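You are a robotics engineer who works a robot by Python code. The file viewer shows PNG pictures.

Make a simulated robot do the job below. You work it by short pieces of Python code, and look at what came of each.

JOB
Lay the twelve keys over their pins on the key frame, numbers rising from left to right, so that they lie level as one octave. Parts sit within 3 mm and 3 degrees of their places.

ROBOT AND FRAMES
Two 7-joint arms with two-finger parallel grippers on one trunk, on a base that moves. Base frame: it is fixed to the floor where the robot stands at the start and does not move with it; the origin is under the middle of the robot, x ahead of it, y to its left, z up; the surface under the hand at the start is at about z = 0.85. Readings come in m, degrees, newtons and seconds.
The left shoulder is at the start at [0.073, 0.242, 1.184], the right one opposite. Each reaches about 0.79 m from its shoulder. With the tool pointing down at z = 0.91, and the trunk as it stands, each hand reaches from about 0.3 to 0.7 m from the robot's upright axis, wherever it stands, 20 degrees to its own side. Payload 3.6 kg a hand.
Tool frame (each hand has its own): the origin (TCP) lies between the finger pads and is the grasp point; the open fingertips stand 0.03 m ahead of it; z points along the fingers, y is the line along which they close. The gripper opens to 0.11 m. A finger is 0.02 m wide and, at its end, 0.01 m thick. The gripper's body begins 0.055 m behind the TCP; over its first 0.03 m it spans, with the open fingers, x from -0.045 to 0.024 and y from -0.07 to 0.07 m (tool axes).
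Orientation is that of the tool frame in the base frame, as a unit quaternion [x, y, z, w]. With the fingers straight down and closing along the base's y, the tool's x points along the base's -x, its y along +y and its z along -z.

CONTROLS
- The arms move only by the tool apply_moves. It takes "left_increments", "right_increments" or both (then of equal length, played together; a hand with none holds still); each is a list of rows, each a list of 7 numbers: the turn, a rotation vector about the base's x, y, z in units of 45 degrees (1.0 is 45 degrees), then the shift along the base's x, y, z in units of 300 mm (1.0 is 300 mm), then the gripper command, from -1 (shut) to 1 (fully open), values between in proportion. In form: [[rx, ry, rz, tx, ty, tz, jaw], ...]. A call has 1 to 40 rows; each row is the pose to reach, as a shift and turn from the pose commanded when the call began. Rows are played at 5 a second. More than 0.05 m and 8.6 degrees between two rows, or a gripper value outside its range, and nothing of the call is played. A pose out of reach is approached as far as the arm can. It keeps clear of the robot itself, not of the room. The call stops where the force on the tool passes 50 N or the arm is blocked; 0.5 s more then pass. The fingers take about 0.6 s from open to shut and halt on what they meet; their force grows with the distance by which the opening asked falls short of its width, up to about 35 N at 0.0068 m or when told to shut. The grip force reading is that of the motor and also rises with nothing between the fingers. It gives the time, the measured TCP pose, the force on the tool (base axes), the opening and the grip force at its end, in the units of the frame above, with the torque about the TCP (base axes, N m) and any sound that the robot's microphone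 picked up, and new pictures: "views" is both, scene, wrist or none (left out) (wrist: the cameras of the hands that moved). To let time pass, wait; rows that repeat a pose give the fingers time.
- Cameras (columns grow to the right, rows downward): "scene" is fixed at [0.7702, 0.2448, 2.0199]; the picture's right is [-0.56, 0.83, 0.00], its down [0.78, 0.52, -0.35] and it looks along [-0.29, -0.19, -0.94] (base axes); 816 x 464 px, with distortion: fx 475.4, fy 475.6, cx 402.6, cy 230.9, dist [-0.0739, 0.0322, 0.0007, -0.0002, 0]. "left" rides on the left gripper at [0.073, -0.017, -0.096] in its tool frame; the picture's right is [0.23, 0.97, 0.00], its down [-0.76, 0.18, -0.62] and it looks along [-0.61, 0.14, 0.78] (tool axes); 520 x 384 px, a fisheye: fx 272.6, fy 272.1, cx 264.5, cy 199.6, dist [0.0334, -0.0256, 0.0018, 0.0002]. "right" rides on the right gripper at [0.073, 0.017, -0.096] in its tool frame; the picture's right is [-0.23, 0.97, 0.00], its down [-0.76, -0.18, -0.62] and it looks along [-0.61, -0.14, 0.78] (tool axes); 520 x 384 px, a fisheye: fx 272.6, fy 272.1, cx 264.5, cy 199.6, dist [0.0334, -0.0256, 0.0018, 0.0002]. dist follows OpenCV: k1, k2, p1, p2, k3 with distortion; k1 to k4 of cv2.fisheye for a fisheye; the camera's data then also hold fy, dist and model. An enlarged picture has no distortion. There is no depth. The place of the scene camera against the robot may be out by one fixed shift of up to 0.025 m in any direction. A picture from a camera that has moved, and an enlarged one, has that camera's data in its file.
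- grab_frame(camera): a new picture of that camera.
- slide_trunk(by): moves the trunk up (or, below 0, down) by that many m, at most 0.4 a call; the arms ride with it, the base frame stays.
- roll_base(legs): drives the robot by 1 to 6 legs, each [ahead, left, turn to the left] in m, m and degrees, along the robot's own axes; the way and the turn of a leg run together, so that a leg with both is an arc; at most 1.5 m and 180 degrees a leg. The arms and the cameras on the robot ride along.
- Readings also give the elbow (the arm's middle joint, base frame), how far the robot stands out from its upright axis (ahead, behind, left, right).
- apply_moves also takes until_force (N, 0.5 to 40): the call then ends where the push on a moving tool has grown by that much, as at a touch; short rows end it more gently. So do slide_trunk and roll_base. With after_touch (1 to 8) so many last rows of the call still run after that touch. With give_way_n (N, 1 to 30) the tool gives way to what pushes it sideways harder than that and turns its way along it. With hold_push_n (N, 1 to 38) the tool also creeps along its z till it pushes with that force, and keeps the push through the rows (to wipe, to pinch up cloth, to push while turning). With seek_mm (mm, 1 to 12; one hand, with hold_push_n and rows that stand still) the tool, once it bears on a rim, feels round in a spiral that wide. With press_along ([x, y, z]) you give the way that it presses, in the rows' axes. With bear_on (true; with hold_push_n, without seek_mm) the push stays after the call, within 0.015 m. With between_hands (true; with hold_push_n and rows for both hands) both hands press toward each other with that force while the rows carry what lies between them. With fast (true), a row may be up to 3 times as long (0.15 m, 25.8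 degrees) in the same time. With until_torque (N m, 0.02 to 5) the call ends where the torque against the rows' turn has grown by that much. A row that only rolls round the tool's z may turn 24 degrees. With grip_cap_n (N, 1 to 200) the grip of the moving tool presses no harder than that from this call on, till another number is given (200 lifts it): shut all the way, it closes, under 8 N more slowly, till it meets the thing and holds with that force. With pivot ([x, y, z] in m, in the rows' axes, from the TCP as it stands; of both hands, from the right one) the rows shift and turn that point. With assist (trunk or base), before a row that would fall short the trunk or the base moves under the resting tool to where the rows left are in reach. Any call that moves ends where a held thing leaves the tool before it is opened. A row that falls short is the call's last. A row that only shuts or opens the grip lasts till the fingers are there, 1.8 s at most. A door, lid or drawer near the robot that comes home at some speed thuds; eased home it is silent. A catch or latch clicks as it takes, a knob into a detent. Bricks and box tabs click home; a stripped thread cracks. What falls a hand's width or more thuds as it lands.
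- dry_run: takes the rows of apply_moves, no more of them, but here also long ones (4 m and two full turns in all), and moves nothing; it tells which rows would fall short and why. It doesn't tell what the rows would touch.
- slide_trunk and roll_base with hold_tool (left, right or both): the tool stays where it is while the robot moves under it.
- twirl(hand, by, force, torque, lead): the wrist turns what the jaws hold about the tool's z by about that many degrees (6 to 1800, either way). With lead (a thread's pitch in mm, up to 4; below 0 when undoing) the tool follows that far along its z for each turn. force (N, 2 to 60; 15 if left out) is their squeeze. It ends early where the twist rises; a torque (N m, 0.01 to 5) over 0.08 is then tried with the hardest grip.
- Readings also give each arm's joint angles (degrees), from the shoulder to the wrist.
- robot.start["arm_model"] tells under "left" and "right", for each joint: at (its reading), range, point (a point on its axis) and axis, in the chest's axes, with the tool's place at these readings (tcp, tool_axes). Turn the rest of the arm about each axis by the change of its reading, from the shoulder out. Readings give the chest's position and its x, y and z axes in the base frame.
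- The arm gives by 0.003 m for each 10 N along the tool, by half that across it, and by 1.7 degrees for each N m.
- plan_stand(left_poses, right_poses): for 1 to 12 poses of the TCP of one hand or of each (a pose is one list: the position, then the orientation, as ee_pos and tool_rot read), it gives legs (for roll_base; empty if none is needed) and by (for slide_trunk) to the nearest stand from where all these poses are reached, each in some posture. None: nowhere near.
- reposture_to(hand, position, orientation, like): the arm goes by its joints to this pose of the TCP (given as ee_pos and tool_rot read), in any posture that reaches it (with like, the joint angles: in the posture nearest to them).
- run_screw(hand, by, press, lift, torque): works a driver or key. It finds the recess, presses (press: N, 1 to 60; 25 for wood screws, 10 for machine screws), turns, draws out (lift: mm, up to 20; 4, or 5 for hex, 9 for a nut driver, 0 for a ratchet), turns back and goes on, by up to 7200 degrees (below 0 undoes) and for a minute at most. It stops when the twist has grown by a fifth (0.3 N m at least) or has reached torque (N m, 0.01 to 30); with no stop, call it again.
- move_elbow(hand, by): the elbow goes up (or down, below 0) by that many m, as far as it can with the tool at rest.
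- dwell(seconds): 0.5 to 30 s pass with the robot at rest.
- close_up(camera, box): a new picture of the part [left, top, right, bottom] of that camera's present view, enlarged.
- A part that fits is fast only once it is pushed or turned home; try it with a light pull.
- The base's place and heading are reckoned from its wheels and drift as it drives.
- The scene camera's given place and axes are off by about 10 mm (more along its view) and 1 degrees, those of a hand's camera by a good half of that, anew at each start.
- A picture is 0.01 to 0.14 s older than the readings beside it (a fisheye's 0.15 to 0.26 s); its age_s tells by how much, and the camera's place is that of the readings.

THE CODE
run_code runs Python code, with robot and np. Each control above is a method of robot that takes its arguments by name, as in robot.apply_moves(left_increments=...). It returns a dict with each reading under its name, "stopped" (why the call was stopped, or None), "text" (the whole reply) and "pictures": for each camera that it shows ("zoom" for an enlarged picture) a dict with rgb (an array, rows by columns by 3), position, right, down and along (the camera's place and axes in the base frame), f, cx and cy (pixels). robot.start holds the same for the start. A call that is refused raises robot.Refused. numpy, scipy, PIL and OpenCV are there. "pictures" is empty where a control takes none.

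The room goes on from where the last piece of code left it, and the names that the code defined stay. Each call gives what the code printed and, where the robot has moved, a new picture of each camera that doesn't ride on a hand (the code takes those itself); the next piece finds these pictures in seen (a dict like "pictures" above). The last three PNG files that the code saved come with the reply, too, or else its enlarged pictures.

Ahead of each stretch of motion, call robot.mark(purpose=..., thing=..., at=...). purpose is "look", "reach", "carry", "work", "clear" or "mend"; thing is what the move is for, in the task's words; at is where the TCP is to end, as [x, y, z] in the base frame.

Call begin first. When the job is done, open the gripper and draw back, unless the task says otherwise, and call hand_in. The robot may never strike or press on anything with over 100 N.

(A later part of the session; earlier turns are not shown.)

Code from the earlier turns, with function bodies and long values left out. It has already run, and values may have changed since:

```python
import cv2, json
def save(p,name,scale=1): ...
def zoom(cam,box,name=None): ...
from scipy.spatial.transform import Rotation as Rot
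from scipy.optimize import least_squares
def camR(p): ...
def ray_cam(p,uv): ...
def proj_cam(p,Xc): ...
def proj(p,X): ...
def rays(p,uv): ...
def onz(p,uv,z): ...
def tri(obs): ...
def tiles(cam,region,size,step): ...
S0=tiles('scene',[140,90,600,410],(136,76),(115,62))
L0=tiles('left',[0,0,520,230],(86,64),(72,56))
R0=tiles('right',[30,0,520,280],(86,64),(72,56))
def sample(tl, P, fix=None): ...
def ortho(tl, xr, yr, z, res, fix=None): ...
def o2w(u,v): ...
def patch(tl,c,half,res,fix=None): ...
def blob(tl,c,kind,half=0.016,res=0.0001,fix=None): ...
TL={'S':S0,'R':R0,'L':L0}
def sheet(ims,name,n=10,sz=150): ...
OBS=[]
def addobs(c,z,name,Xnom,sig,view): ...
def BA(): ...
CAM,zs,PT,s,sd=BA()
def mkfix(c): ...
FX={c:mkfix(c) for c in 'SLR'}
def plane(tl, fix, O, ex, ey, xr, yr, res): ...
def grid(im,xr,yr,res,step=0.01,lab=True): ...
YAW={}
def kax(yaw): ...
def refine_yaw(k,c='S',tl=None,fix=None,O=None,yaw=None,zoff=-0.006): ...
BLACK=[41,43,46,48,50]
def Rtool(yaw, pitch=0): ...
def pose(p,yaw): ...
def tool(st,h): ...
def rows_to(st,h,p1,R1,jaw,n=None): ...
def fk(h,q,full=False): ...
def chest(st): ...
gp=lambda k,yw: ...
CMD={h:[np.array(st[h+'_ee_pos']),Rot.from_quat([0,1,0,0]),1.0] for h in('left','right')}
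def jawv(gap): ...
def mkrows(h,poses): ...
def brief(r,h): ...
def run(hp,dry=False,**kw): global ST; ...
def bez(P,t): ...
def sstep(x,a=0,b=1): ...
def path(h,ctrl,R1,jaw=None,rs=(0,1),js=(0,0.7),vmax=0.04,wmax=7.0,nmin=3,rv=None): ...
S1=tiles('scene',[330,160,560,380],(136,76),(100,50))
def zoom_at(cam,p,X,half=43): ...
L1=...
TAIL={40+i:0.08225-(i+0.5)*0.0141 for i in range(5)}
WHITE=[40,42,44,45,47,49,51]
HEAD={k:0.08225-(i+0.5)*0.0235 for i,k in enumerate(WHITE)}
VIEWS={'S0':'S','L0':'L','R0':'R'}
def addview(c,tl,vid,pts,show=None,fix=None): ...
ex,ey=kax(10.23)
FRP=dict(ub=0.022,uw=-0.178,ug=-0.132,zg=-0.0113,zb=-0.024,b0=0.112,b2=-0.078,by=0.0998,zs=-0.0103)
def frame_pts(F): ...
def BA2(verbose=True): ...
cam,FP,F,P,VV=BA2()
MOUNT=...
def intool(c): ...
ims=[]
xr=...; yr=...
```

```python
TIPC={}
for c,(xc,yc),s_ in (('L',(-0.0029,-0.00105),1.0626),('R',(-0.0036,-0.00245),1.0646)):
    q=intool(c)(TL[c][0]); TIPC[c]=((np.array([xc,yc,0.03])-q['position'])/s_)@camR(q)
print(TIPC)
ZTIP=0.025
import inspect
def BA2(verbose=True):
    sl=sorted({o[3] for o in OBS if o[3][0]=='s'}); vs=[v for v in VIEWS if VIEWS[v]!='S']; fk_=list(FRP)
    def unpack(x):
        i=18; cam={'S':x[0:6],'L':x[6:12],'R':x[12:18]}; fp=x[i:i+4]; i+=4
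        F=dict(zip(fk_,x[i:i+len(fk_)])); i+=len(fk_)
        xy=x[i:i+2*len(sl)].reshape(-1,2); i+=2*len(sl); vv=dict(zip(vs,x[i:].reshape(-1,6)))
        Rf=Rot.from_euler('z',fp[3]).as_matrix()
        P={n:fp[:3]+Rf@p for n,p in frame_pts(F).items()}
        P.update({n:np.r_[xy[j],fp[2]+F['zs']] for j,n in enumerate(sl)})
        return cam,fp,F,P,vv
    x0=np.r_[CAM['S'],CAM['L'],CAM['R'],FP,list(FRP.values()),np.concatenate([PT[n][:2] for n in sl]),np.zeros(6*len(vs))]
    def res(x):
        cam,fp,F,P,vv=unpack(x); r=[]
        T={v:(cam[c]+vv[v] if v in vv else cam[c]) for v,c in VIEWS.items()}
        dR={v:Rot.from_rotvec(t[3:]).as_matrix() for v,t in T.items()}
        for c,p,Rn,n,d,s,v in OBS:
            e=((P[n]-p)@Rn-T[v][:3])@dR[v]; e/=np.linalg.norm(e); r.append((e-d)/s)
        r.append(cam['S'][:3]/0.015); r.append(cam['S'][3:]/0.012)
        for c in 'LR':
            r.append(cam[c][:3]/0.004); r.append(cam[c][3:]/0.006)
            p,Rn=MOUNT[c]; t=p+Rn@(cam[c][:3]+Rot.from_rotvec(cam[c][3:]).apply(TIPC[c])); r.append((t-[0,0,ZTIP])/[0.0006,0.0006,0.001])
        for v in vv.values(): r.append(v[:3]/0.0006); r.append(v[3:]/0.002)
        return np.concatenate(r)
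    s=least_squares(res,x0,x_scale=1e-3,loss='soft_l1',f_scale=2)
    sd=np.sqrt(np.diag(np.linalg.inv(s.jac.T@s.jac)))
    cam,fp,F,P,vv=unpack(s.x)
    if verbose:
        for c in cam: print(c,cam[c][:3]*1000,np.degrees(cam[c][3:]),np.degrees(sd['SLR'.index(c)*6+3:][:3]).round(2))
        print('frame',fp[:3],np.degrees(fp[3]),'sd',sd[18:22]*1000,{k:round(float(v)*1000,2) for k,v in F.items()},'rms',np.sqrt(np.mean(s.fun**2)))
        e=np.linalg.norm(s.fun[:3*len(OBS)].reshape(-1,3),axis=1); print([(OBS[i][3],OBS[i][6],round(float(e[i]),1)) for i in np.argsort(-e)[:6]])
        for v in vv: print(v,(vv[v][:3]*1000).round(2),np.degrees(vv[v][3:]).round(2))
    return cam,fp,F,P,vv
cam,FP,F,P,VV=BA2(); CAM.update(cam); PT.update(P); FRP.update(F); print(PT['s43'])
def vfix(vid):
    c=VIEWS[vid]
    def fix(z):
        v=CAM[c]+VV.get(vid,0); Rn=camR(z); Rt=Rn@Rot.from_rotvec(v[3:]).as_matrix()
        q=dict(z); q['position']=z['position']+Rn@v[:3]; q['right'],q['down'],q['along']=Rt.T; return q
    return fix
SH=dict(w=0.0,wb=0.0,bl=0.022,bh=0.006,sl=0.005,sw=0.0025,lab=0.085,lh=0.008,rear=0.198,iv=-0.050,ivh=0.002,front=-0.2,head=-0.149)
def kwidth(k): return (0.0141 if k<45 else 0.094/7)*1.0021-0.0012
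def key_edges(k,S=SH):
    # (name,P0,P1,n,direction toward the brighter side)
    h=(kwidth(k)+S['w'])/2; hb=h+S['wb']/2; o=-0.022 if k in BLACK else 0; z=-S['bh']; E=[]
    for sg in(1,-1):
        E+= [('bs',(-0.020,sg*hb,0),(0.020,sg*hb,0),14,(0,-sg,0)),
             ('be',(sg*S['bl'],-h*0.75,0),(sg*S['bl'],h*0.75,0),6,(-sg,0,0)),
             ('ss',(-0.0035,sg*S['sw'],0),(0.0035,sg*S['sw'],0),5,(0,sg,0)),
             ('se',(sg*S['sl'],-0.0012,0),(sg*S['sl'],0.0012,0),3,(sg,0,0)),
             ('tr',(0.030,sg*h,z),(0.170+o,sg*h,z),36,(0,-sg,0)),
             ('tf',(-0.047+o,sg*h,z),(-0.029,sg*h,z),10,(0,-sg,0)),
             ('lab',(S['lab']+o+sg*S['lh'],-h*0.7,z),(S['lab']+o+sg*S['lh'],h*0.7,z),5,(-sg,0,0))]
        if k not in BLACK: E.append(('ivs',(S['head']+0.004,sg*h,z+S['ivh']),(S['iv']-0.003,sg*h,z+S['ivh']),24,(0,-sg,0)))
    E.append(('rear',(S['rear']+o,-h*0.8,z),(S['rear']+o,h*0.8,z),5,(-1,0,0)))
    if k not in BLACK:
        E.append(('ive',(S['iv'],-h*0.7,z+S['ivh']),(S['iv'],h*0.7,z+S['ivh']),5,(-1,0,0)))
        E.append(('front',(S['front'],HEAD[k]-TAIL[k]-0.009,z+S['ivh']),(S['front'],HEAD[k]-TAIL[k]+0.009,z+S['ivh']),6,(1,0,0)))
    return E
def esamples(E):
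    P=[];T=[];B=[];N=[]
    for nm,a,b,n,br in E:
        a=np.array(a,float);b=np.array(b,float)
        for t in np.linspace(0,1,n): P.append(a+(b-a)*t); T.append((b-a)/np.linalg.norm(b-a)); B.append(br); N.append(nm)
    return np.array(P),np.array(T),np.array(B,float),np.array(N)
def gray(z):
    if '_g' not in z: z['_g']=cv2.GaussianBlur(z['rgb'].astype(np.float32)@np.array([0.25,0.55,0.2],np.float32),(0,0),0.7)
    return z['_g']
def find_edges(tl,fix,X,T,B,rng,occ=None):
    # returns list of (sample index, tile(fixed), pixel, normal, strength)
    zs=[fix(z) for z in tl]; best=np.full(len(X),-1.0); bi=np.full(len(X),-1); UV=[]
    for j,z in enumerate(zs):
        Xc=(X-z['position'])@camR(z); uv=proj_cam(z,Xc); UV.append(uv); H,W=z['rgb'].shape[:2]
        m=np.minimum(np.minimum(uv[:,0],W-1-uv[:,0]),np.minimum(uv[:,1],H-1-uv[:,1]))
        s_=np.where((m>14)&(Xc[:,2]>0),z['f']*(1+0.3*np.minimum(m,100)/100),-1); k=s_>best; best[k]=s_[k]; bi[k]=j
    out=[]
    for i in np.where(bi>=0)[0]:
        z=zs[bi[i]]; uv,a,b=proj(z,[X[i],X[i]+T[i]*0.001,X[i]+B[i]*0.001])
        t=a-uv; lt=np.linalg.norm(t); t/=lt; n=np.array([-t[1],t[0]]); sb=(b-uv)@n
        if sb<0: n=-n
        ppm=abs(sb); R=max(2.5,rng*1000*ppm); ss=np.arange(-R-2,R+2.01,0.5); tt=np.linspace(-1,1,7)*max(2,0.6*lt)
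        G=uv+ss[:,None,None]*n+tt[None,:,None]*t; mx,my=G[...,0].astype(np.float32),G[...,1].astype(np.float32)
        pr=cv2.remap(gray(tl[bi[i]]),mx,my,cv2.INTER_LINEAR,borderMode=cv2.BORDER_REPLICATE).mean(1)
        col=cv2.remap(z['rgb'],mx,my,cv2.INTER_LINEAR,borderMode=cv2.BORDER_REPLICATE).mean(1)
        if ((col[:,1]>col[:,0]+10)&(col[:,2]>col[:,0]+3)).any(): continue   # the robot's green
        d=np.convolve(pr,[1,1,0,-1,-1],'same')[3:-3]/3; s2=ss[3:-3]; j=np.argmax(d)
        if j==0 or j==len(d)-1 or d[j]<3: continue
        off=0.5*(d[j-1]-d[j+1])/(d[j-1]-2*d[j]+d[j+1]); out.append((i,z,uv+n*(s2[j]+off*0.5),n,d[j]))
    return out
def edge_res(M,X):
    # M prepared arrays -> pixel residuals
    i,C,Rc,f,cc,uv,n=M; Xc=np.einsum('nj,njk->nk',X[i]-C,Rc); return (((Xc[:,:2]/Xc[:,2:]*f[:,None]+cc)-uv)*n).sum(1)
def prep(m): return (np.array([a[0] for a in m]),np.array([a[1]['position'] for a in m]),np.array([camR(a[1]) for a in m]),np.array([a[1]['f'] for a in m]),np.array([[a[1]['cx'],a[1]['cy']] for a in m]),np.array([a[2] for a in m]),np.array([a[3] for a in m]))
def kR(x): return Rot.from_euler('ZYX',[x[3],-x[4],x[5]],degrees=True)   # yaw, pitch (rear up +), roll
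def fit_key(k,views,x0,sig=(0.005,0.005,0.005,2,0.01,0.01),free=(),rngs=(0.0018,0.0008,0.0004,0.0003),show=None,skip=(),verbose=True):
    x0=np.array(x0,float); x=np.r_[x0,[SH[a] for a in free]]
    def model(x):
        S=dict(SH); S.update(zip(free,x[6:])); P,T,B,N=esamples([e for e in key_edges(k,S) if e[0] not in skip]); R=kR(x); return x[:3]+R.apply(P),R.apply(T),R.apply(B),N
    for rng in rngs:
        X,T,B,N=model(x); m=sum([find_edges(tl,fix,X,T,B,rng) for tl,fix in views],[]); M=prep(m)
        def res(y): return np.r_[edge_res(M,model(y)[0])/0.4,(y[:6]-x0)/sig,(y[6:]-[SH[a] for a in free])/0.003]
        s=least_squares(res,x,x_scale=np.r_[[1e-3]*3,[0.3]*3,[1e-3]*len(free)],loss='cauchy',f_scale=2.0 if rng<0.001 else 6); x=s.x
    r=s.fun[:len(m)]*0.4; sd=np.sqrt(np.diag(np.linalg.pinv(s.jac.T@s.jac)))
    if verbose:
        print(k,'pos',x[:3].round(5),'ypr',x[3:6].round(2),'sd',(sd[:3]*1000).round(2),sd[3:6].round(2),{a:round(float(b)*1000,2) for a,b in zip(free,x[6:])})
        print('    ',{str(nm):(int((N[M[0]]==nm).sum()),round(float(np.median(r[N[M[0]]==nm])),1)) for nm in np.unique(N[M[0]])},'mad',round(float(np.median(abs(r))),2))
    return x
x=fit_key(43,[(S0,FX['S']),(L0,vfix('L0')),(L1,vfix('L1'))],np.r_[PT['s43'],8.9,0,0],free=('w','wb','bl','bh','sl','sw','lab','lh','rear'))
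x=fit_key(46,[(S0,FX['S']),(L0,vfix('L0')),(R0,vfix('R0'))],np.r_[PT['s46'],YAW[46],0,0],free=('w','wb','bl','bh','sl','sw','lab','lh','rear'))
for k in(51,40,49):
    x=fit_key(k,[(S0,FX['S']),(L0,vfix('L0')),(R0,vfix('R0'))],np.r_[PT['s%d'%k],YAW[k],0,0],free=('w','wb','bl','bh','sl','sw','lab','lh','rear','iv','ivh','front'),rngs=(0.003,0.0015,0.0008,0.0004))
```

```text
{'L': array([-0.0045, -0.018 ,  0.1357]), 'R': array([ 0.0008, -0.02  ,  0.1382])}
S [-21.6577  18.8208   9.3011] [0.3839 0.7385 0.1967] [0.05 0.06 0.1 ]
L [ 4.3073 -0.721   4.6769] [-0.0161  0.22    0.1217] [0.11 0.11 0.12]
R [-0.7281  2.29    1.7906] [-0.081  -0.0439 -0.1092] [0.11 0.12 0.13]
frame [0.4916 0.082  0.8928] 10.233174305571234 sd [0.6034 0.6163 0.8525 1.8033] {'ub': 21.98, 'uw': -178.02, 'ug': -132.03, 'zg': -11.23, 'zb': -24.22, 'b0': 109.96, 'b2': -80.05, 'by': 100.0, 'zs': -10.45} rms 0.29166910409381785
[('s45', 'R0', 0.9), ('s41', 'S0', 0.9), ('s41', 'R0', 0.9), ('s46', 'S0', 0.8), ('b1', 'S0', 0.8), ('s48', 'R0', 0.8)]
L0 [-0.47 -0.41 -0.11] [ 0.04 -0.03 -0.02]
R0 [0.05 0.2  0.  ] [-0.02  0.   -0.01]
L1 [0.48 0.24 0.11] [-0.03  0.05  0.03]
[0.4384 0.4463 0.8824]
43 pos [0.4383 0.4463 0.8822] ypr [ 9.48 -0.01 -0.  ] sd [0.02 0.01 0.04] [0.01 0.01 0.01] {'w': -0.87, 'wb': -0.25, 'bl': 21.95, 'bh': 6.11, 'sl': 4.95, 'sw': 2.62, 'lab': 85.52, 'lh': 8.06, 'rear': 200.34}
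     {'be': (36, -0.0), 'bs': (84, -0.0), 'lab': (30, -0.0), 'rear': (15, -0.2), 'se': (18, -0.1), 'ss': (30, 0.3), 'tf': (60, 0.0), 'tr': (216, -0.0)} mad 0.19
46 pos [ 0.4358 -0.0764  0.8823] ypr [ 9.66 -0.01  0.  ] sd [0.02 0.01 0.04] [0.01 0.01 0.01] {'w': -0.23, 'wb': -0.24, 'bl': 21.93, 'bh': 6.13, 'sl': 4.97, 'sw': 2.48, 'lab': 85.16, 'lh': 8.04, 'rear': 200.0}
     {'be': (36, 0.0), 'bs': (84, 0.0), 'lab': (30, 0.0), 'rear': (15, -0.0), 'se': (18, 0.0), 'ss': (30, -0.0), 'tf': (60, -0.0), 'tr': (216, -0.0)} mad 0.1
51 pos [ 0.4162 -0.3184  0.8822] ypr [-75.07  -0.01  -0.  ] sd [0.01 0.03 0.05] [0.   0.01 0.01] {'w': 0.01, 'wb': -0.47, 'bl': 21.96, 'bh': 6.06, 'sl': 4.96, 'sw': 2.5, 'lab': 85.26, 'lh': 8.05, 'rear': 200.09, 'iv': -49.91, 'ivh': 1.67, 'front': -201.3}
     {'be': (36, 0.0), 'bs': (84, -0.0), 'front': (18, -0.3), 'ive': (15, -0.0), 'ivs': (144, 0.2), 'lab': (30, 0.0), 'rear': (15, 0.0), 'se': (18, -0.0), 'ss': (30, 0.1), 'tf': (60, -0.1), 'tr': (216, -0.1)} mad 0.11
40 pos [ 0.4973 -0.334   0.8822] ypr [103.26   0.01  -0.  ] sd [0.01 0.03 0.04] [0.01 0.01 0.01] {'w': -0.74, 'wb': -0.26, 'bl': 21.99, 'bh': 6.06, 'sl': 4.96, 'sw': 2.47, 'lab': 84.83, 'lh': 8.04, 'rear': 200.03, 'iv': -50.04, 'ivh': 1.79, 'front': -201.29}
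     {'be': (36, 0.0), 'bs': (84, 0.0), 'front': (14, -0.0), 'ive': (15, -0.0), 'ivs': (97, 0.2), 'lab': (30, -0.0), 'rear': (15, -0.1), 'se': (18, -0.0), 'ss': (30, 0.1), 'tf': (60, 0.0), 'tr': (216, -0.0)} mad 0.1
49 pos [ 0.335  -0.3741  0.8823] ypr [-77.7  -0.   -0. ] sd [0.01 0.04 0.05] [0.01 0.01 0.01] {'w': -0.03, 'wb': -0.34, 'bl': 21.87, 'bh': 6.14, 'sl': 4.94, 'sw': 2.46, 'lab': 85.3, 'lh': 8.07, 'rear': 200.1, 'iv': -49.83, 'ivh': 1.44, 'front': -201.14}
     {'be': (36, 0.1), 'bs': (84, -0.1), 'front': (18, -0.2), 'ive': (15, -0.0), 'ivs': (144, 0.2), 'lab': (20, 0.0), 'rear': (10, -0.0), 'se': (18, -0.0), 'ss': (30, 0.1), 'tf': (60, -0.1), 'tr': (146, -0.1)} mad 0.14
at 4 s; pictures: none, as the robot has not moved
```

```python
def kwidth(k): return 0.01205 if k in BLACK else 0.0122
SH.update(wb=-0.00026,bl=0.02195,bh=0.0061,sl=0.00496,sw=0.00249,lab=0.0852,lh=0.00805,rear=0.2,iv=-0.04995,ivh=0.0016,front=-0.2012)
KEY={}
for k in range(40,52):
    tl=S1 if k==48 else S0
    KEY[k]=fit_key(k,[(tl,FX['S'])],np.r_[PT['s%d'%k][:2],0.8822,YAW[k],0,0],sig=(0.005,0.005,0.0001,2,0.01,0.01),rngs=(0.004,0.002,0.001,0.0006))
def F2W(p,fp=None):
    fp=FP if fp is None else fp
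    return fp[:3]+Rot.from_euler('z',fp[3]).apply(p)
ex,ey=kax(np.degrees(FP[3])); ims=[]
for tl,fx in((S1,FX['S']),(L0,vfix('L0')),(R0,vfix('R0'))):
    xr=(-0.1,0.1);yr=(0.15,0.235)
    ims.append(grid(plane(tl,fx,FP[:3],-ey,ex,xr,yr,0.0002),xr,yr,0.0002))
save(np.vstack(ims),'a.png')
ims=[]
for tl,fx in((S1,FX['S']),(R0,vfix('R0'))):
  for zt,yr in((0.009,(-0.19,-0.12)),(0.035,(-0.015,0.035))):
    xr=(-0.09,0.09)
    im=plane(tl,fx,F2W([0,0,zt]),-ey,ex,xr,yr,0.00022)
    for n,p in frame_pts(FRP).items():
        cv2.circle(im,(int(round((-p[1]-xr[0])/0.00022)),int(round((yr[1]-p[0])/0.00022))),8,(255,255,0),1)
    ims.append(grid(im,xr,yr,0.00022))
save(np.vstack(ims),'b.png')
```

```text
40 pos [ 0.4973 -0.3341  0.8822] ypr [103.26  -0.     0.  ] sd [0.03 0.06 0.1 ] [0.01 0.01 0.01] {}
     {'be': (12, 0.1), 'bs': (28, -0.1), 'front': (6, 0.2), 'ive': (5, -0.1), 'ivs': (48, 0.2), 'lab': (10, -0.0), 'rear': (5, 0.2), 'se': (6, -0.0), 'ss': (10, 0.1), 'tf': (20, -0.1), 'tr': (72, -0.0)} mad 0.12
41 pos [ 0.5572 -0.3529  0.8822] ypr [100.97   0.    -0.  ] sd [0.03 0.06 0.1 ] [0.02 0.01 0.01] {}
     {'be': (12, 0.1), 'bs': (28, -0.1), 'lab': (10, -0.0), 'rear': (5, 0.1), 'se': (6, -0.0), 'ss': (10, 0.1), 'tf': (20, -0.0), 'tr': (72, -0.0)} mad 0.11
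42 pos [ 0.8466 -0.2222  0.8822] ypr [-77.97   0.     0.  ] sd [0.01 0.05 0.09] [0.01 0.01 0.01] {}
     {'be': (12, -0.0), 'bs': (28, -0.2), 'front': (6, 0.1), 'ive': (5, -0.1), 'ivs': (48, 0.1), 'lab': (10, 0.0), 'rear': (5, -0.0), 'se': (6, -0.1), 'ss': (10, -0.0), 'tf': (20, -0.1), 'tr': (72, -0.1)} mad 0.11
43 pos [0.4384 0.4464 0.8822] ypr [ 9.44 -0.   -0.  ] sd [0.04 0.03 0.1 ] [0.01 0.01 0.01] {}
     {'be': (12, -0.0), 'bs': (28, -0.1), 'lab': (10, 0.0), 'rear': (5, 0.5), 'se': (6, -0.1), 'ss': (10, 0.1), 'tf': (20, -0.1), 'tr': (72, -0.1)} mad 0.07
44 pos [ 0.7732 -0.2278  0.8823] ypr [106.68  -0.01  -0.  ] sd [0.02 0.05 0.11] [0.01 0.01 0.01] {}
     {'be': (12, 0.1), 'bs': (28, -0.2), 'front': (6, 0.2), 'ive': (5, -0.2), 'ivs': (48, 0.1), 'lab': (10, -0.1), 'rear': (5, 0.6), 'se': (6, 0.0), 'ss': (10, 0.1), 'tf': (20, -0.2), 'tr': (72, -0.1)} mad 0.15
45 pos [ 0.5857 -0.2835  0.8822] ypr [99.76 -0.01  0.  ] sd [0.03 0.06 0.11] [0.01 0.01 0.01] {}
     {'be': (12, 0.0), 'bs': (28, -0.3), 'front': (6, 0.3), 'ive': (5, -0.2), 'ivs': (48, 0.3), 'lab': (10, 0.0), 'rear': (5, 0.4), 'se': (6, -0.0), 'ss': (10, 0.2), 'tf': (20, -0.2), 'tr': (72, -0.0)} mad 0.18
46 pos [ 0.4357 -0.0765  0.8822] ypr [9.72 0.   0.  ] sd [0.05 0.03 0.1 ] [0.01 0.01 0.01] {}
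     {'be': (12, -0.1), 'bs': (28, 0.1), 'lab': (10, -0.0), 'rear': (5, 0.1), 'se': (6, -0.1), 'ss': (10, 0.2), 'tf': (20, 0.1), 'tr': (72, 0.0)} mad 0.12
47 pos [ 0.6831 -0.2954  0.8822] ypr [-82.56   0.     0.  ] sd [0.02 0.05 0.1 ] [0.01 0.01 0.01] {}
     {'be': (12, -0.0), 'bs': (28, -0.2), 'front': (6, 0.2), 'ive': (5, -0.1), 'ivs': (48, 0.1), 'lab': (10, -0.0), 'rear': (5, 0.0), 'se': (6, -0.0), 'ss': (10, 0.1), 'tf': (20, -0.2), 'tr': (72, -0.2)} mad 0.15
48 pos [0.2424 0.0975 0.8822] ypr [-78.54   0.     0.  ] sd [0.05 0.04 0.1 ] [0.02 0.01 0.01] {}
     {'be': (12, -0.0), 'bs': (28, 0.1), 'lab': (10, -0.0), 'rear': (5, 0.2), 'se': (6, -0.0), 'ss': (10, 0.0), 'tf': (20, 0.0), 'tr': (72, -0.0)} mad 0.05
49 pos [ 0.3349 -0.3742  0.8822] ypr [-77.7   0.    0. ] sd [0.04 0.06 0.1 ] [0.01 0.01 0.01] {}
     {'be': (12, -0.0), 'bs': (28, -0.1), 'front': (6, -0.1), 'ive': (5, -0.2), 'ivs': (48, 0.3), 'lab': (10, -0.0), 'rear': (5, 0.1), 'se': (6, -0.0), 'ss': (10, 0.2), 'tf': (20, -0.1), 'tr': (72, -0.1)} mad 0.14
50 pos [ 0.6397 -0.3322  0.8822] ypr [-81.  -0.  -0.] sd [0.02 0.06 0.1 ] [0.02 0.01 0.01] {}
     {'be': (12, -0.0), 'bs': (28, 0.0), 'lab': (10, -0.0), 'rear': (5, -0.1), 'se': (6, -0.0), 'ss': (10, 0.2), 'tf': (20, 0.0), 'tr': (72, 0.0)} mad 0.07
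51 pos [ 0.4162 -0.3185  0.8822] ypr [-75.09   0.    -0.  ] sd [0.04 0.05 0.1 ] [0.01 0.01 0.01] {}
     {'be': (12, 0.1), 'bs': (28, -0.1), 'front': (6, -0.1), 'ive': (5, 0.1), 'ivs': (48, 0.4), 'lab': (10, -0.0), 'rear': (5, 0.2), 'se': (6, -0.1), 'ss': (10, 0.1), 'tf': (20, -0.0), 'tr': (72, -0.0)} mad 0.1
at 4 s; pictures: a.png, b.png
```

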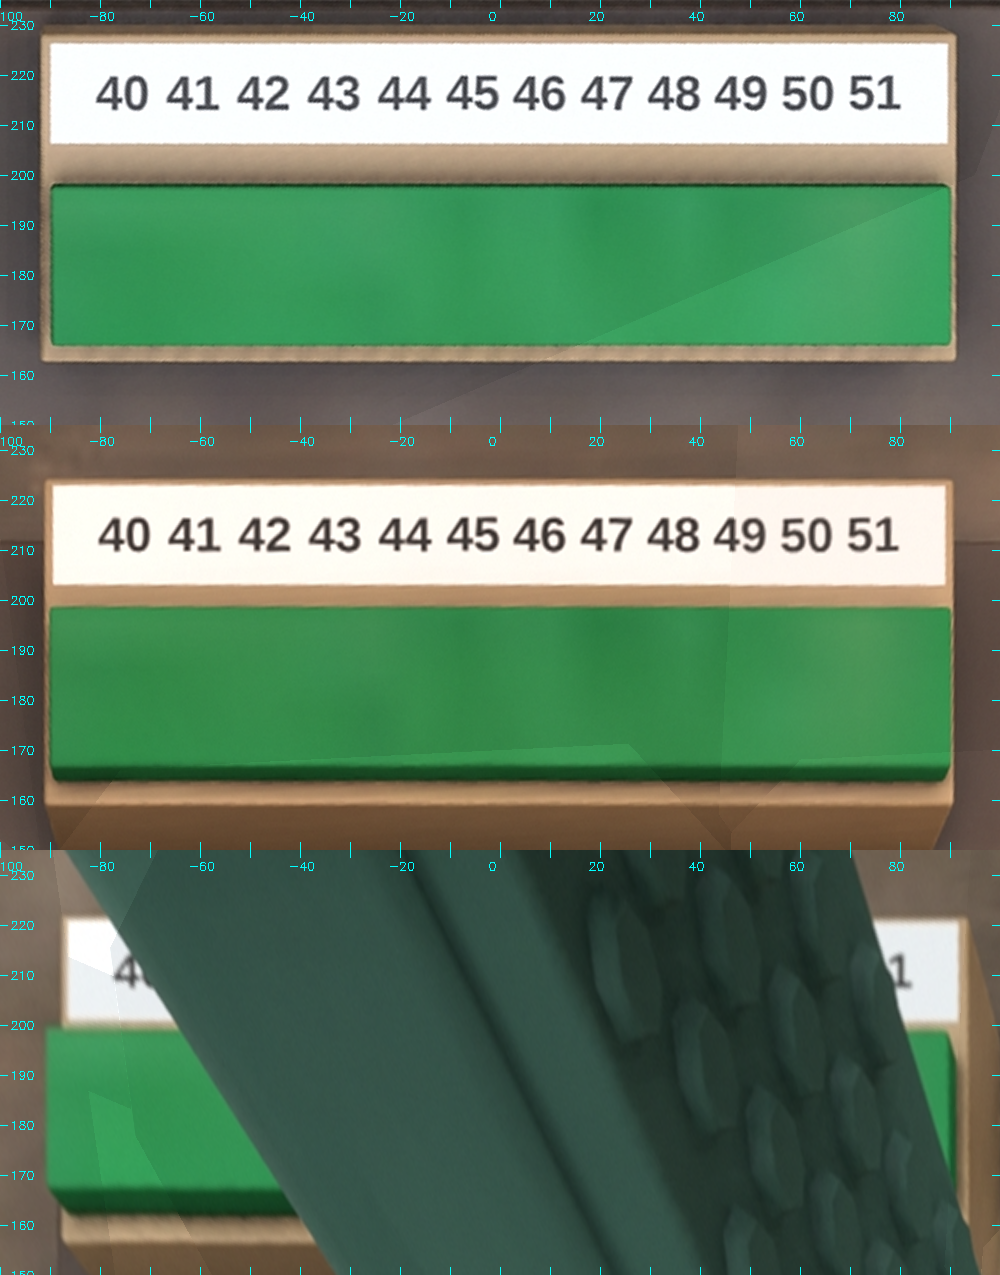

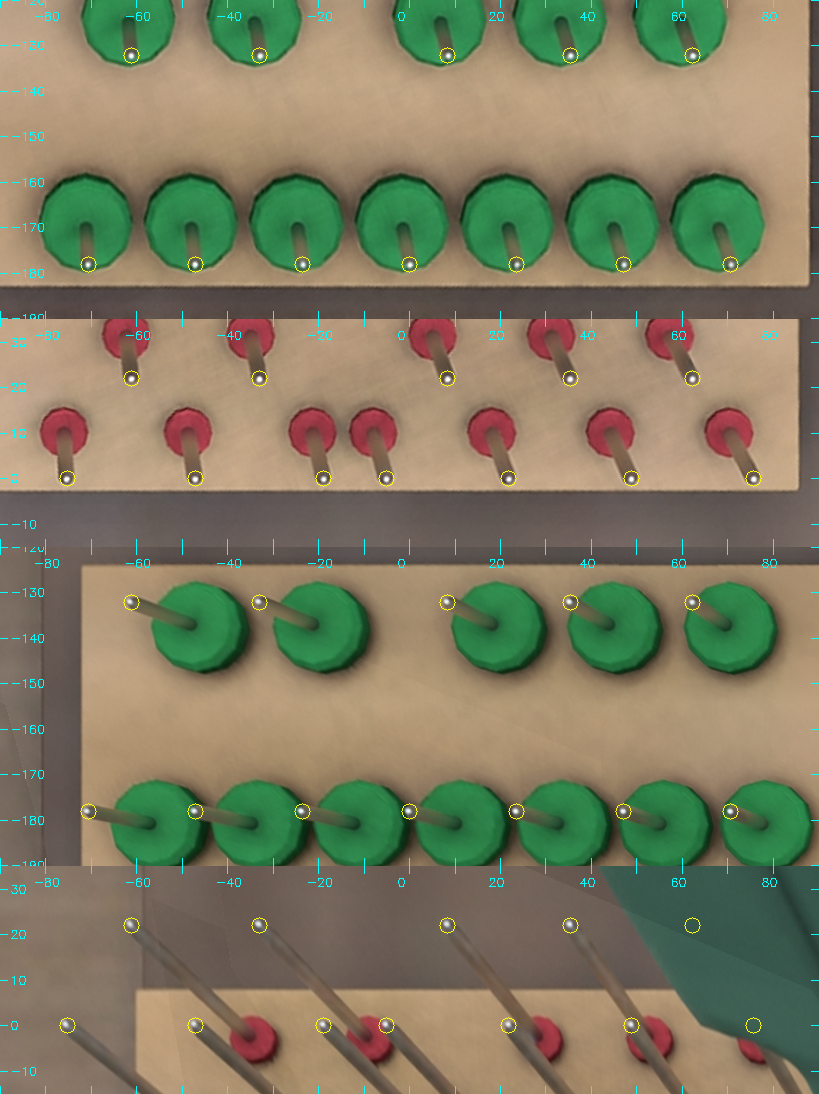

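```python
HC={'left':'L','right':'R'}
def tip_from(c,zf):
    Rc=camR(zf); Rm=camR(intool(c)(zf)); return zf['position']+Rc@TIPC[c],Rot.from_matrix(Rc@Rm.T)
def ypr(R):
    e=(R*Rot.from_quat([0,1,0,0]).inv()).as_euler('ZYX',degrees=True); return np.array([e[0],-e[1],e[2]])
def cmd_for(h,pt,Rt,pt1,Rt1):
    # the command that brings the measured fingertip pose (pt,Rt) to (pt1,Rt1)
    p0,R0,_=CMD[h]; R1=Rt1*Rt.inv()*R0
    tip0=p0+R0.apply([0,0,ZTIP]); return tip0+(pt1-pt)-R1.apply([0,0,ZTIP]),R1
DEPTH=0.009
def gu(k): return 0.016 if k in BLACK else -0.016
k=43; zf=vfix('L1')(L1[0]); x=fit_key(k,[(L1,vfix('L1'))],KEY[k],sig=(0.005,0.005,0.005,2,0.2,0.2))
pt,Rt=tip_from('L',zf); print(pt,ypr(Rt),CMD['left'][0]-[0,0,ZTIP])
tgt=x[:3]+kR(x).apply([gu(k),0,-DEPTH]); p1,R1=cmd_for('left',pt,Rt,tgt,Rtool(x[3])); print(p1,ypr(R1))
```

```text
43 pos [0.4382 0.4462 0.883 ] ypr [ 9.5   0.02 -0.27] sd [0.03 0.02 0.1 ] [0.01 0.03 0.1 ] {}
     {'be': (12, -0.6), 'bs': (28, -0.0), 'lab': (10, -0.1), 'rear': (5, -0.1), 'se': (6, -0.2), 'ss': (10, -1.2), 'tf': (20, -0.2), 'tr': (72, -0.0)} mad 0.12
[0.4516 0.4442 0.9446] [ 8.5644  0.1142 -0.1685] [0.4516 0.4451 0.944 ]
[0.454  0.4496 0.8984] [ 9.6632 -0.1137  0.1688]
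at 4 s; pictures: none, as the robot has not moved
```

```python
x=fit_key(k,[(L1,vfix('L1'))],np.r_[KEY[k][:2],0.8822,KEY[k][3],0,0],sig=(0.005,0.005,0.00001,2,0.001,0.001),free=('w','wb','bl','bh','sl','sw','lab','lh','rear'))
tgt=x[:3]+kR(x).apply([gu(k),0,-DEPTH]); p1,R1=cmd_for('left',pt,Rt,tgt,Rtool(x[3]))
ps=path('left',[p1+[0,0,0.03],p1],R1,jawv(0.026),rs=(0,0.7),vmax=0.025)
robot.mark(purpose='reach',thing='key 43',at=list(map(float,p1)))
r=run({'left':ps},views='wrist')
def ktiles(h,pts=None):
    pts=pts or ([(292,32),(275,100),(258,165),(243,232)] if h=='left' else [(237,32),(254,100),(271,165),(286,232)])
    return [zoom(h,[x-43,y-32,x+43,y+32]) for x,y in pts]
L2=ktiles('left'); save(np.vstack([np.hstack([z['rgb'] for z in L2[:2]]),np.hstack([z['rgb'] for z in L2[2:]])]),'a.png')
def key_in_tool(h,tl,k,x0,sig=(0.005,0.005,0.005,2,0.3,0.2),**kw):
    c=HC[h]; x=fit_key(k,[(tl,FX[c])],x0,sig=sig,**kw); pt,Rt=tip_from(c,FX[c](tl[0]))
    Rh=Rt*Rot.from_quat([0,1,0,0]).inv(); rel=Rh.inv().apply(x[:3]-pt); Rr=Rh.inv()*kR(x); e=Rr.as_euler('ZYX',degrees=True)*[1,-1,1]
    print('   tip',pt,ypr(Rt),' key from tip (mm)',(rel*1000).round(2),'ypr',e.round(2)); return x,rel,Rr
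x2,rel,Rr=key_in_tool('left',L2,43,x)
```

```text
43 pos [0.4383 0.4463 0.8822] ypr [ 9.5  0.  -0. ] sd [0.01 0.01 0.01] [0.01 0.   0.  ] {'w': 0.05, 'wb': -0.27, 'bl': 21.95, 'bh': 6.53, 'sl': 4.88, 'sw': 2.64, 'lab': 85.88, 'lh': 8.08, 'rear': 201.43}
     {'be': (12, 0.1), 'bs': (28, 0.0), 'lab': (10, -0.0), 'rear': (5, 0.0), 'se': (6, -1.1), 'ss': (10, 0.0), 'tf': (20, -0.0), 'tr': (72, 0.1)} mad 0.09
left t 5.4 stop None pos [0.4542, 0.4484, 0.8985] rot [-0.082, 0.997, 0.002, -0.003] F [0.4, -0.5, -0.4] T [0.02, 0.01, 0.01] gap 0.0263 grip 0.0 q [96.0, 73.0, -104.3, 96.2, 113.2, -88.0, 58.8]
   > left joints allow a turn about the tool's z of: [230.0, -110.0]
   cmd [0.4541 0.4498 0.8976] err mm [ 0.0626 -1.3528  0.9132] deg [ 0.0517  0.2217 -0.2627]
Traceback (most recent call last):
  File "code25", line 15, in <module>
    x2,rel,Rr=key_in_tool('left',L2,43,x)
              ~~~~~~~~~~~^^^^^^^^^^^^^^^^
  File "code25", line 12, in key_in_tool
    c=HC[h]; x=fit_key(k,[(tl,FX[c])],x0,sig=sig,**kw); pt,Rt=tip_from(c,FX[c](tl[0]))
               ~~~~~~~^^^^^^^^^^^^^^^^^^^^^^^^^^^^^^^^
  File "code22", line 108, in fit_key
    s=least_squares(res,x,x_scale=np.r_[[1e-3]*3,[0.3]*3,[1e-3]*len(free)],loss='cauchy',f_scale=2.0 if rng<0.001 else 6); x=s.x
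ValueError: Inconsistent shapes between `x_scale` and `x0`.
at 5 s; pictures: scene, a.png
```

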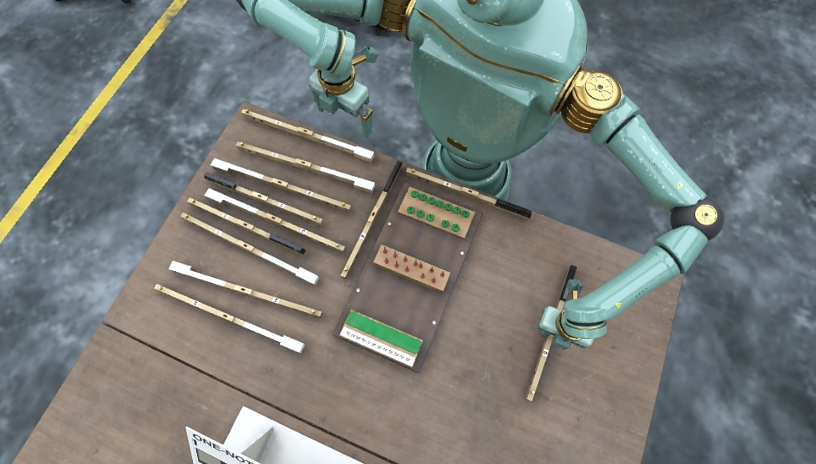

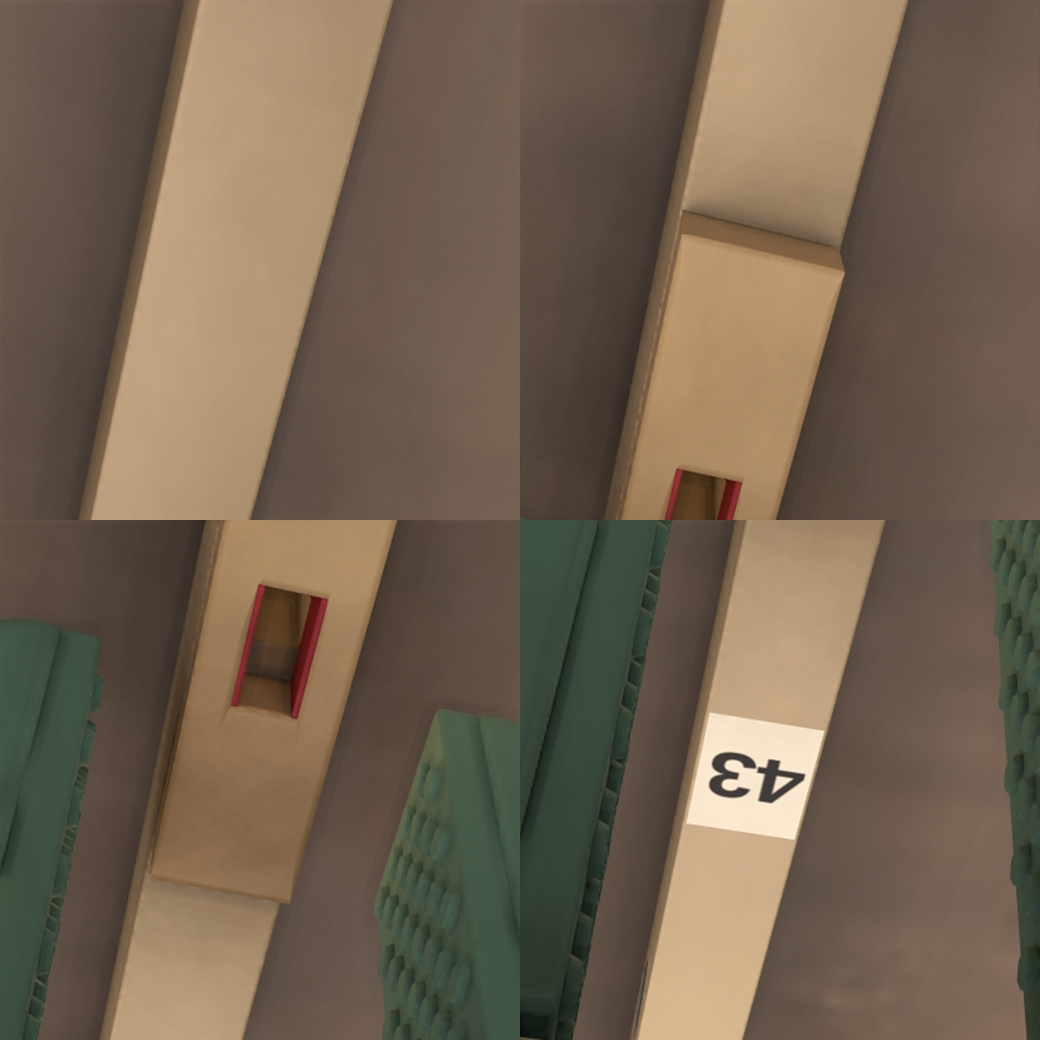

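```python
x2,rel,Rr=key_in_tool('left',L2,43,x[:6])
_=key_in_tool('left',L2,43,x[:6],sig=(0.005,0.005,0.005,2,2,2))
_=key_in_tool('left',L1,43,x[:6],sig=(0.005,0.005,0.005,2,2,2))
print(L2[0]['position']-L1[0]['position'])
def show_key(tl,fix,k,x,xr=(-0.06,0.10),res=0.0001,name='a.png'):
    R=kR(x); ims=[]
    P,T,B,N=esamples(key_edges(k))
    for z in(0,-SH['bh']):
        yr=(-0.014,0.014); im=plane(tl,fix,x[:3]+R.apply([0,0,z]),R.apply([1,0,0]),R.apply([0,1,0]),xr,yr,res)
        for p in P[abs(P[:,2]-z)<0.0005]: cv2.circle(im,(int(round((p[0]-xr[0])/res)),int(round((yr[1]-p[1])/res))),1,(0,0,255),-1)
        ims.append(grid(im,xr,yr,res,0.005))
    save(np.vstack(ims),name)
show_key(L2,FX['L'],43,x2)
```

```text
43 pos [0.4365 0.4462 0.8828] ypr [9.48 0.15 0.03] sd [0.03 0.01 0.07] [0.01 0.04 0.08] {}
     {'be': (12, -1.3), 'bs': (27, -0.0), 'lab': (10, -0.4), 'se': (6, 0.7), 'ss': (10, -1.8), 'tf': (17, 0.1), 'tr': (40, -0.2)} mad 0.21
   tip [0.4522 0.4497 0.8741] [ 9.4544 -0.2679  0.3309]  key from tip (mm) [-16.1   -0.82   8.59] ypr [ 0.02  0.41 -0.3 ]
43 pos [0.4365 0.4462 0.8828] ypr [9.48 0.15 0.03] sd [0.03 0.01 0.07] [0.01 0.04 0.08] {}
     {'be': (12, -1.3), 'bs': (27, -0.0), 'lab': (10, -0.4), 'se': (6, 0.7), 'ss': (10, -1.8), 'tf': (17, 0.1), 'tr': (40, -0.2)} mad 0.21
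   tip [0.4522 0.4497 0.8741] [ 9.4544 -0.2679  0.3309]  key from tip (mm) [-16.1   -0.82   8.59] ypr [ 0.02  0.42 -0.3 ]
43 pos [0.4381 0.4455 0.8829] ypr [ 9.49  0.01 -0.4 ] sd [0.03 0.02 0.11] [0.01 0.03 0.11] {}
     {'be': (12, -0.6), 'bs': (28, -0.0), 'lab': (10, -0.1), 'rear': (5, -0.1), 'se': (6, -0.2), 'ss': (10, -1.2), 'tf': (20, -0.2), 'tr': (72, -0.0)} mad 0.13
   tip [0.4515 0.4435 0.9445] [ 8.5564  0.0994 -0.2345]  key from tip (mm) [-13.11   4.19 -61.61] ypr [ 0.93 -0.09 -0.16]
[ 0.0021  0.0041 -0.0701]
at 5 s; pictures: a.png
```

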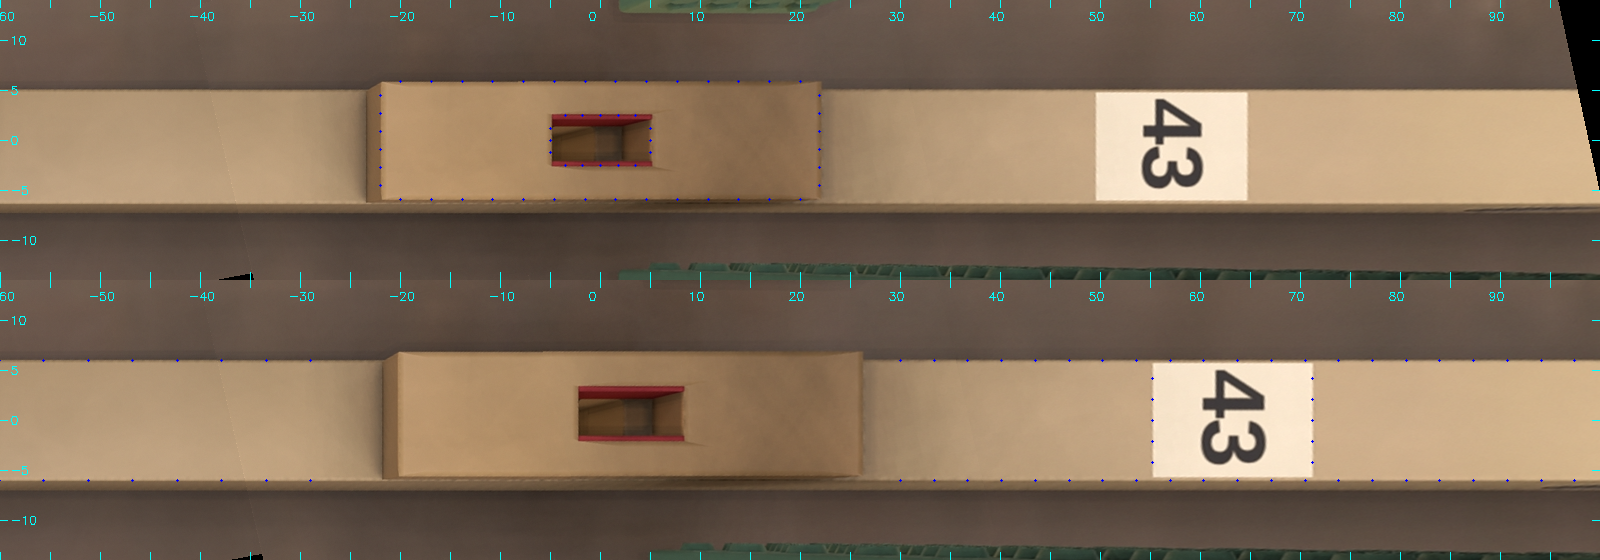

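```python
p0,R0,j0=CMD['left']; ex,ey=kax(9.48); p1=p0+ey*(-0.0008)+[0,0,-0.0003]
r=run({'left':[(p1,R0,jawv(0.02)),(p1,R0,-1),(p1,R0,-1)]})
L3=ktiles('left'); x3,rel,Rr=key_in_tool('left',L3,43,x2); show_key(L3,FX['L'],43,x3)
```

```text
left t 6.7 stop None pos [0.4545, 0.4484, 0.8998] rot [-0.087, 0.996, 0.002, -0.005] F [-0.7, -0.5, -0.5] T [0.0, 0.03, -0.03] gap 0.0112 grip 34.8 q [96.1, 72.9, -104.3, 96.0, 113.4, -88.1, 59.3]
   > left joints allow a turn about the tool's z of: [230.0, -110.0]
   cmd [0.4543 0.449  0.8973] err mm [ 0.2308 -0.5637  2.5132] deg [0.0332 0.4495 0.3182]
43 pos [0.438  0.4471 0.8822] ypr [9.59 0.07 0.68] sd [0.03 0.01 0.07] [0.01 0.04 0.1 ] {}
     {'be': (11, -0.3), 'bs': (21, 0.2), 'lab': (5, -0.6), 'se': (6, 0.9), 'ss': (10, -1.8), 'tf': (17, -0.0), 'tr': (25, 0.0)} mad 0.24
   tip [0.4536 0.4499 0.8727] [ 9.9929 -0.331   0.2782]  key from tip (mm) [-15.81  -0.     9.34] ypr [-0.4  0.4  0.4]
at 7 s; pictures: scene, a.png
```

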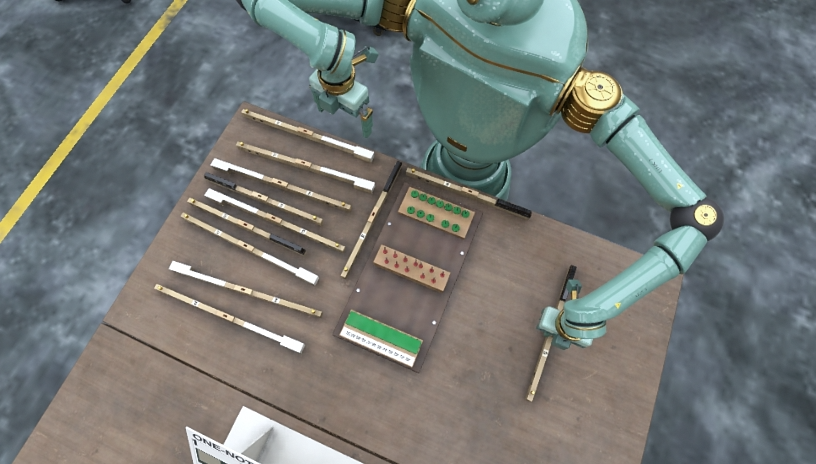

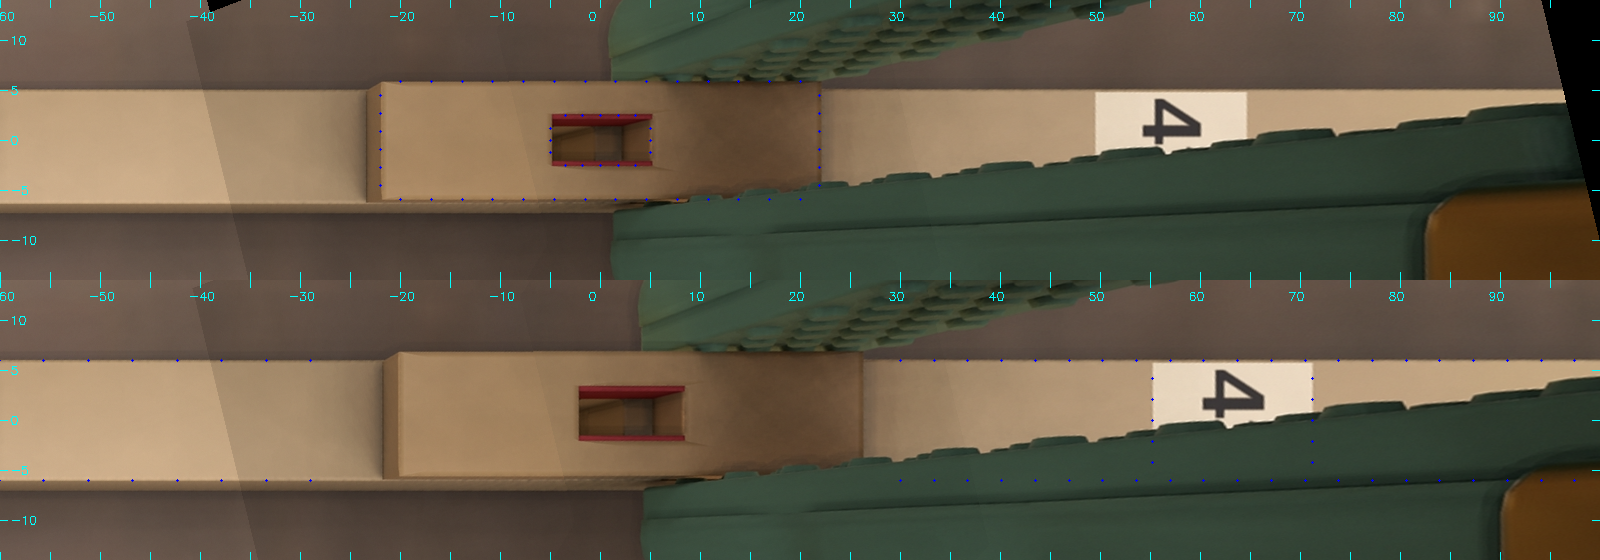

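```python
FLIP=Rot.from_quat([0,1,0,0])
ZSEAT=0.0287
def pinpos(k,z): return np.array([0.022 if k in BLACK else 0,TAIL[k],z])
def tool_for_key(pk,Rk,rel,Rr):
    Rh=Rk*Rr.inv(); Rt=Rh*FLIP; return pk-Rh.apply(rel)-Rt.apply([0,0,ZTIP]),Rt
fyaw=np.degrees(FP[3])
p1,R1=tool_for_key(F2W(pinpos(43,ZSEAT+0.043)),kR([0,0,0,fyaw,0,0]),rel,Rot.identity())
p0=CMD['left'][0]
ps=path('left',[p0+[0,0,0.17],p1+[0,0,0.09],p1],R1,rs=(0.2,0.8),vmax=0.035)
print(len(ps),run({'left':ps},dry=True)); print(np.array([p[0] for p in ps]))
robot.mark(purpose='carry',thing='key 43',at=list(map(float,p1)))
r=run({'left':ps},views='wrist'); save(r['pictures']['left'],'a.png',2)
save(robot.grab_frame(camera='right')['pictures']['right'],'b.png',2)
```

```text
15 every row is in reach
[[0.4544 0.4483 0.9107]
 [0.4555 0.4432 0.9342]
 [0.4585 0.4289 0.963 ]
 [0.463  0.4075 0.9868]
 [0.4684 0.3815 1.0053]
 [0.4744 0.3528 1.0191]
 [0.4808 0.3226 1.0289]
 [0.4873 0.2915 1.0353]
 [0.4939 0.26   1.0385]
 [0.5005 0.2283 1.0385]
 [0.5071 0.1968 1.035 ]
 [0.5136 0.1661 1.027 ]
 [0.5194 0.1382 1.012 ]
 [0.5225 0.1236 0.9932]
 [0.523  0.1211 0.9802]]
left t 10.1 stop None pos [0.5225, 0.119, 0.9823] rot [-0.088, 0.996, 0.0, 0.0] F [0.3, -0.6, -1.4] T [0.0, 0.05, -0.02] gap 0.0112 grip 34.5 q [105.2, 26.9, -102.1, 90.0, 125.6, -97.2, 101.7]
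   > left joints allow a turn about the tool's z of: [310.0, -100.0]
   cmd [0.523  0.1211 0.9802] err mm [-0.4929 -2.1187  2.1331] deg [ 0.      0.     -0.1348]
at 10 s; pictures: scene, a.png, b.png
```

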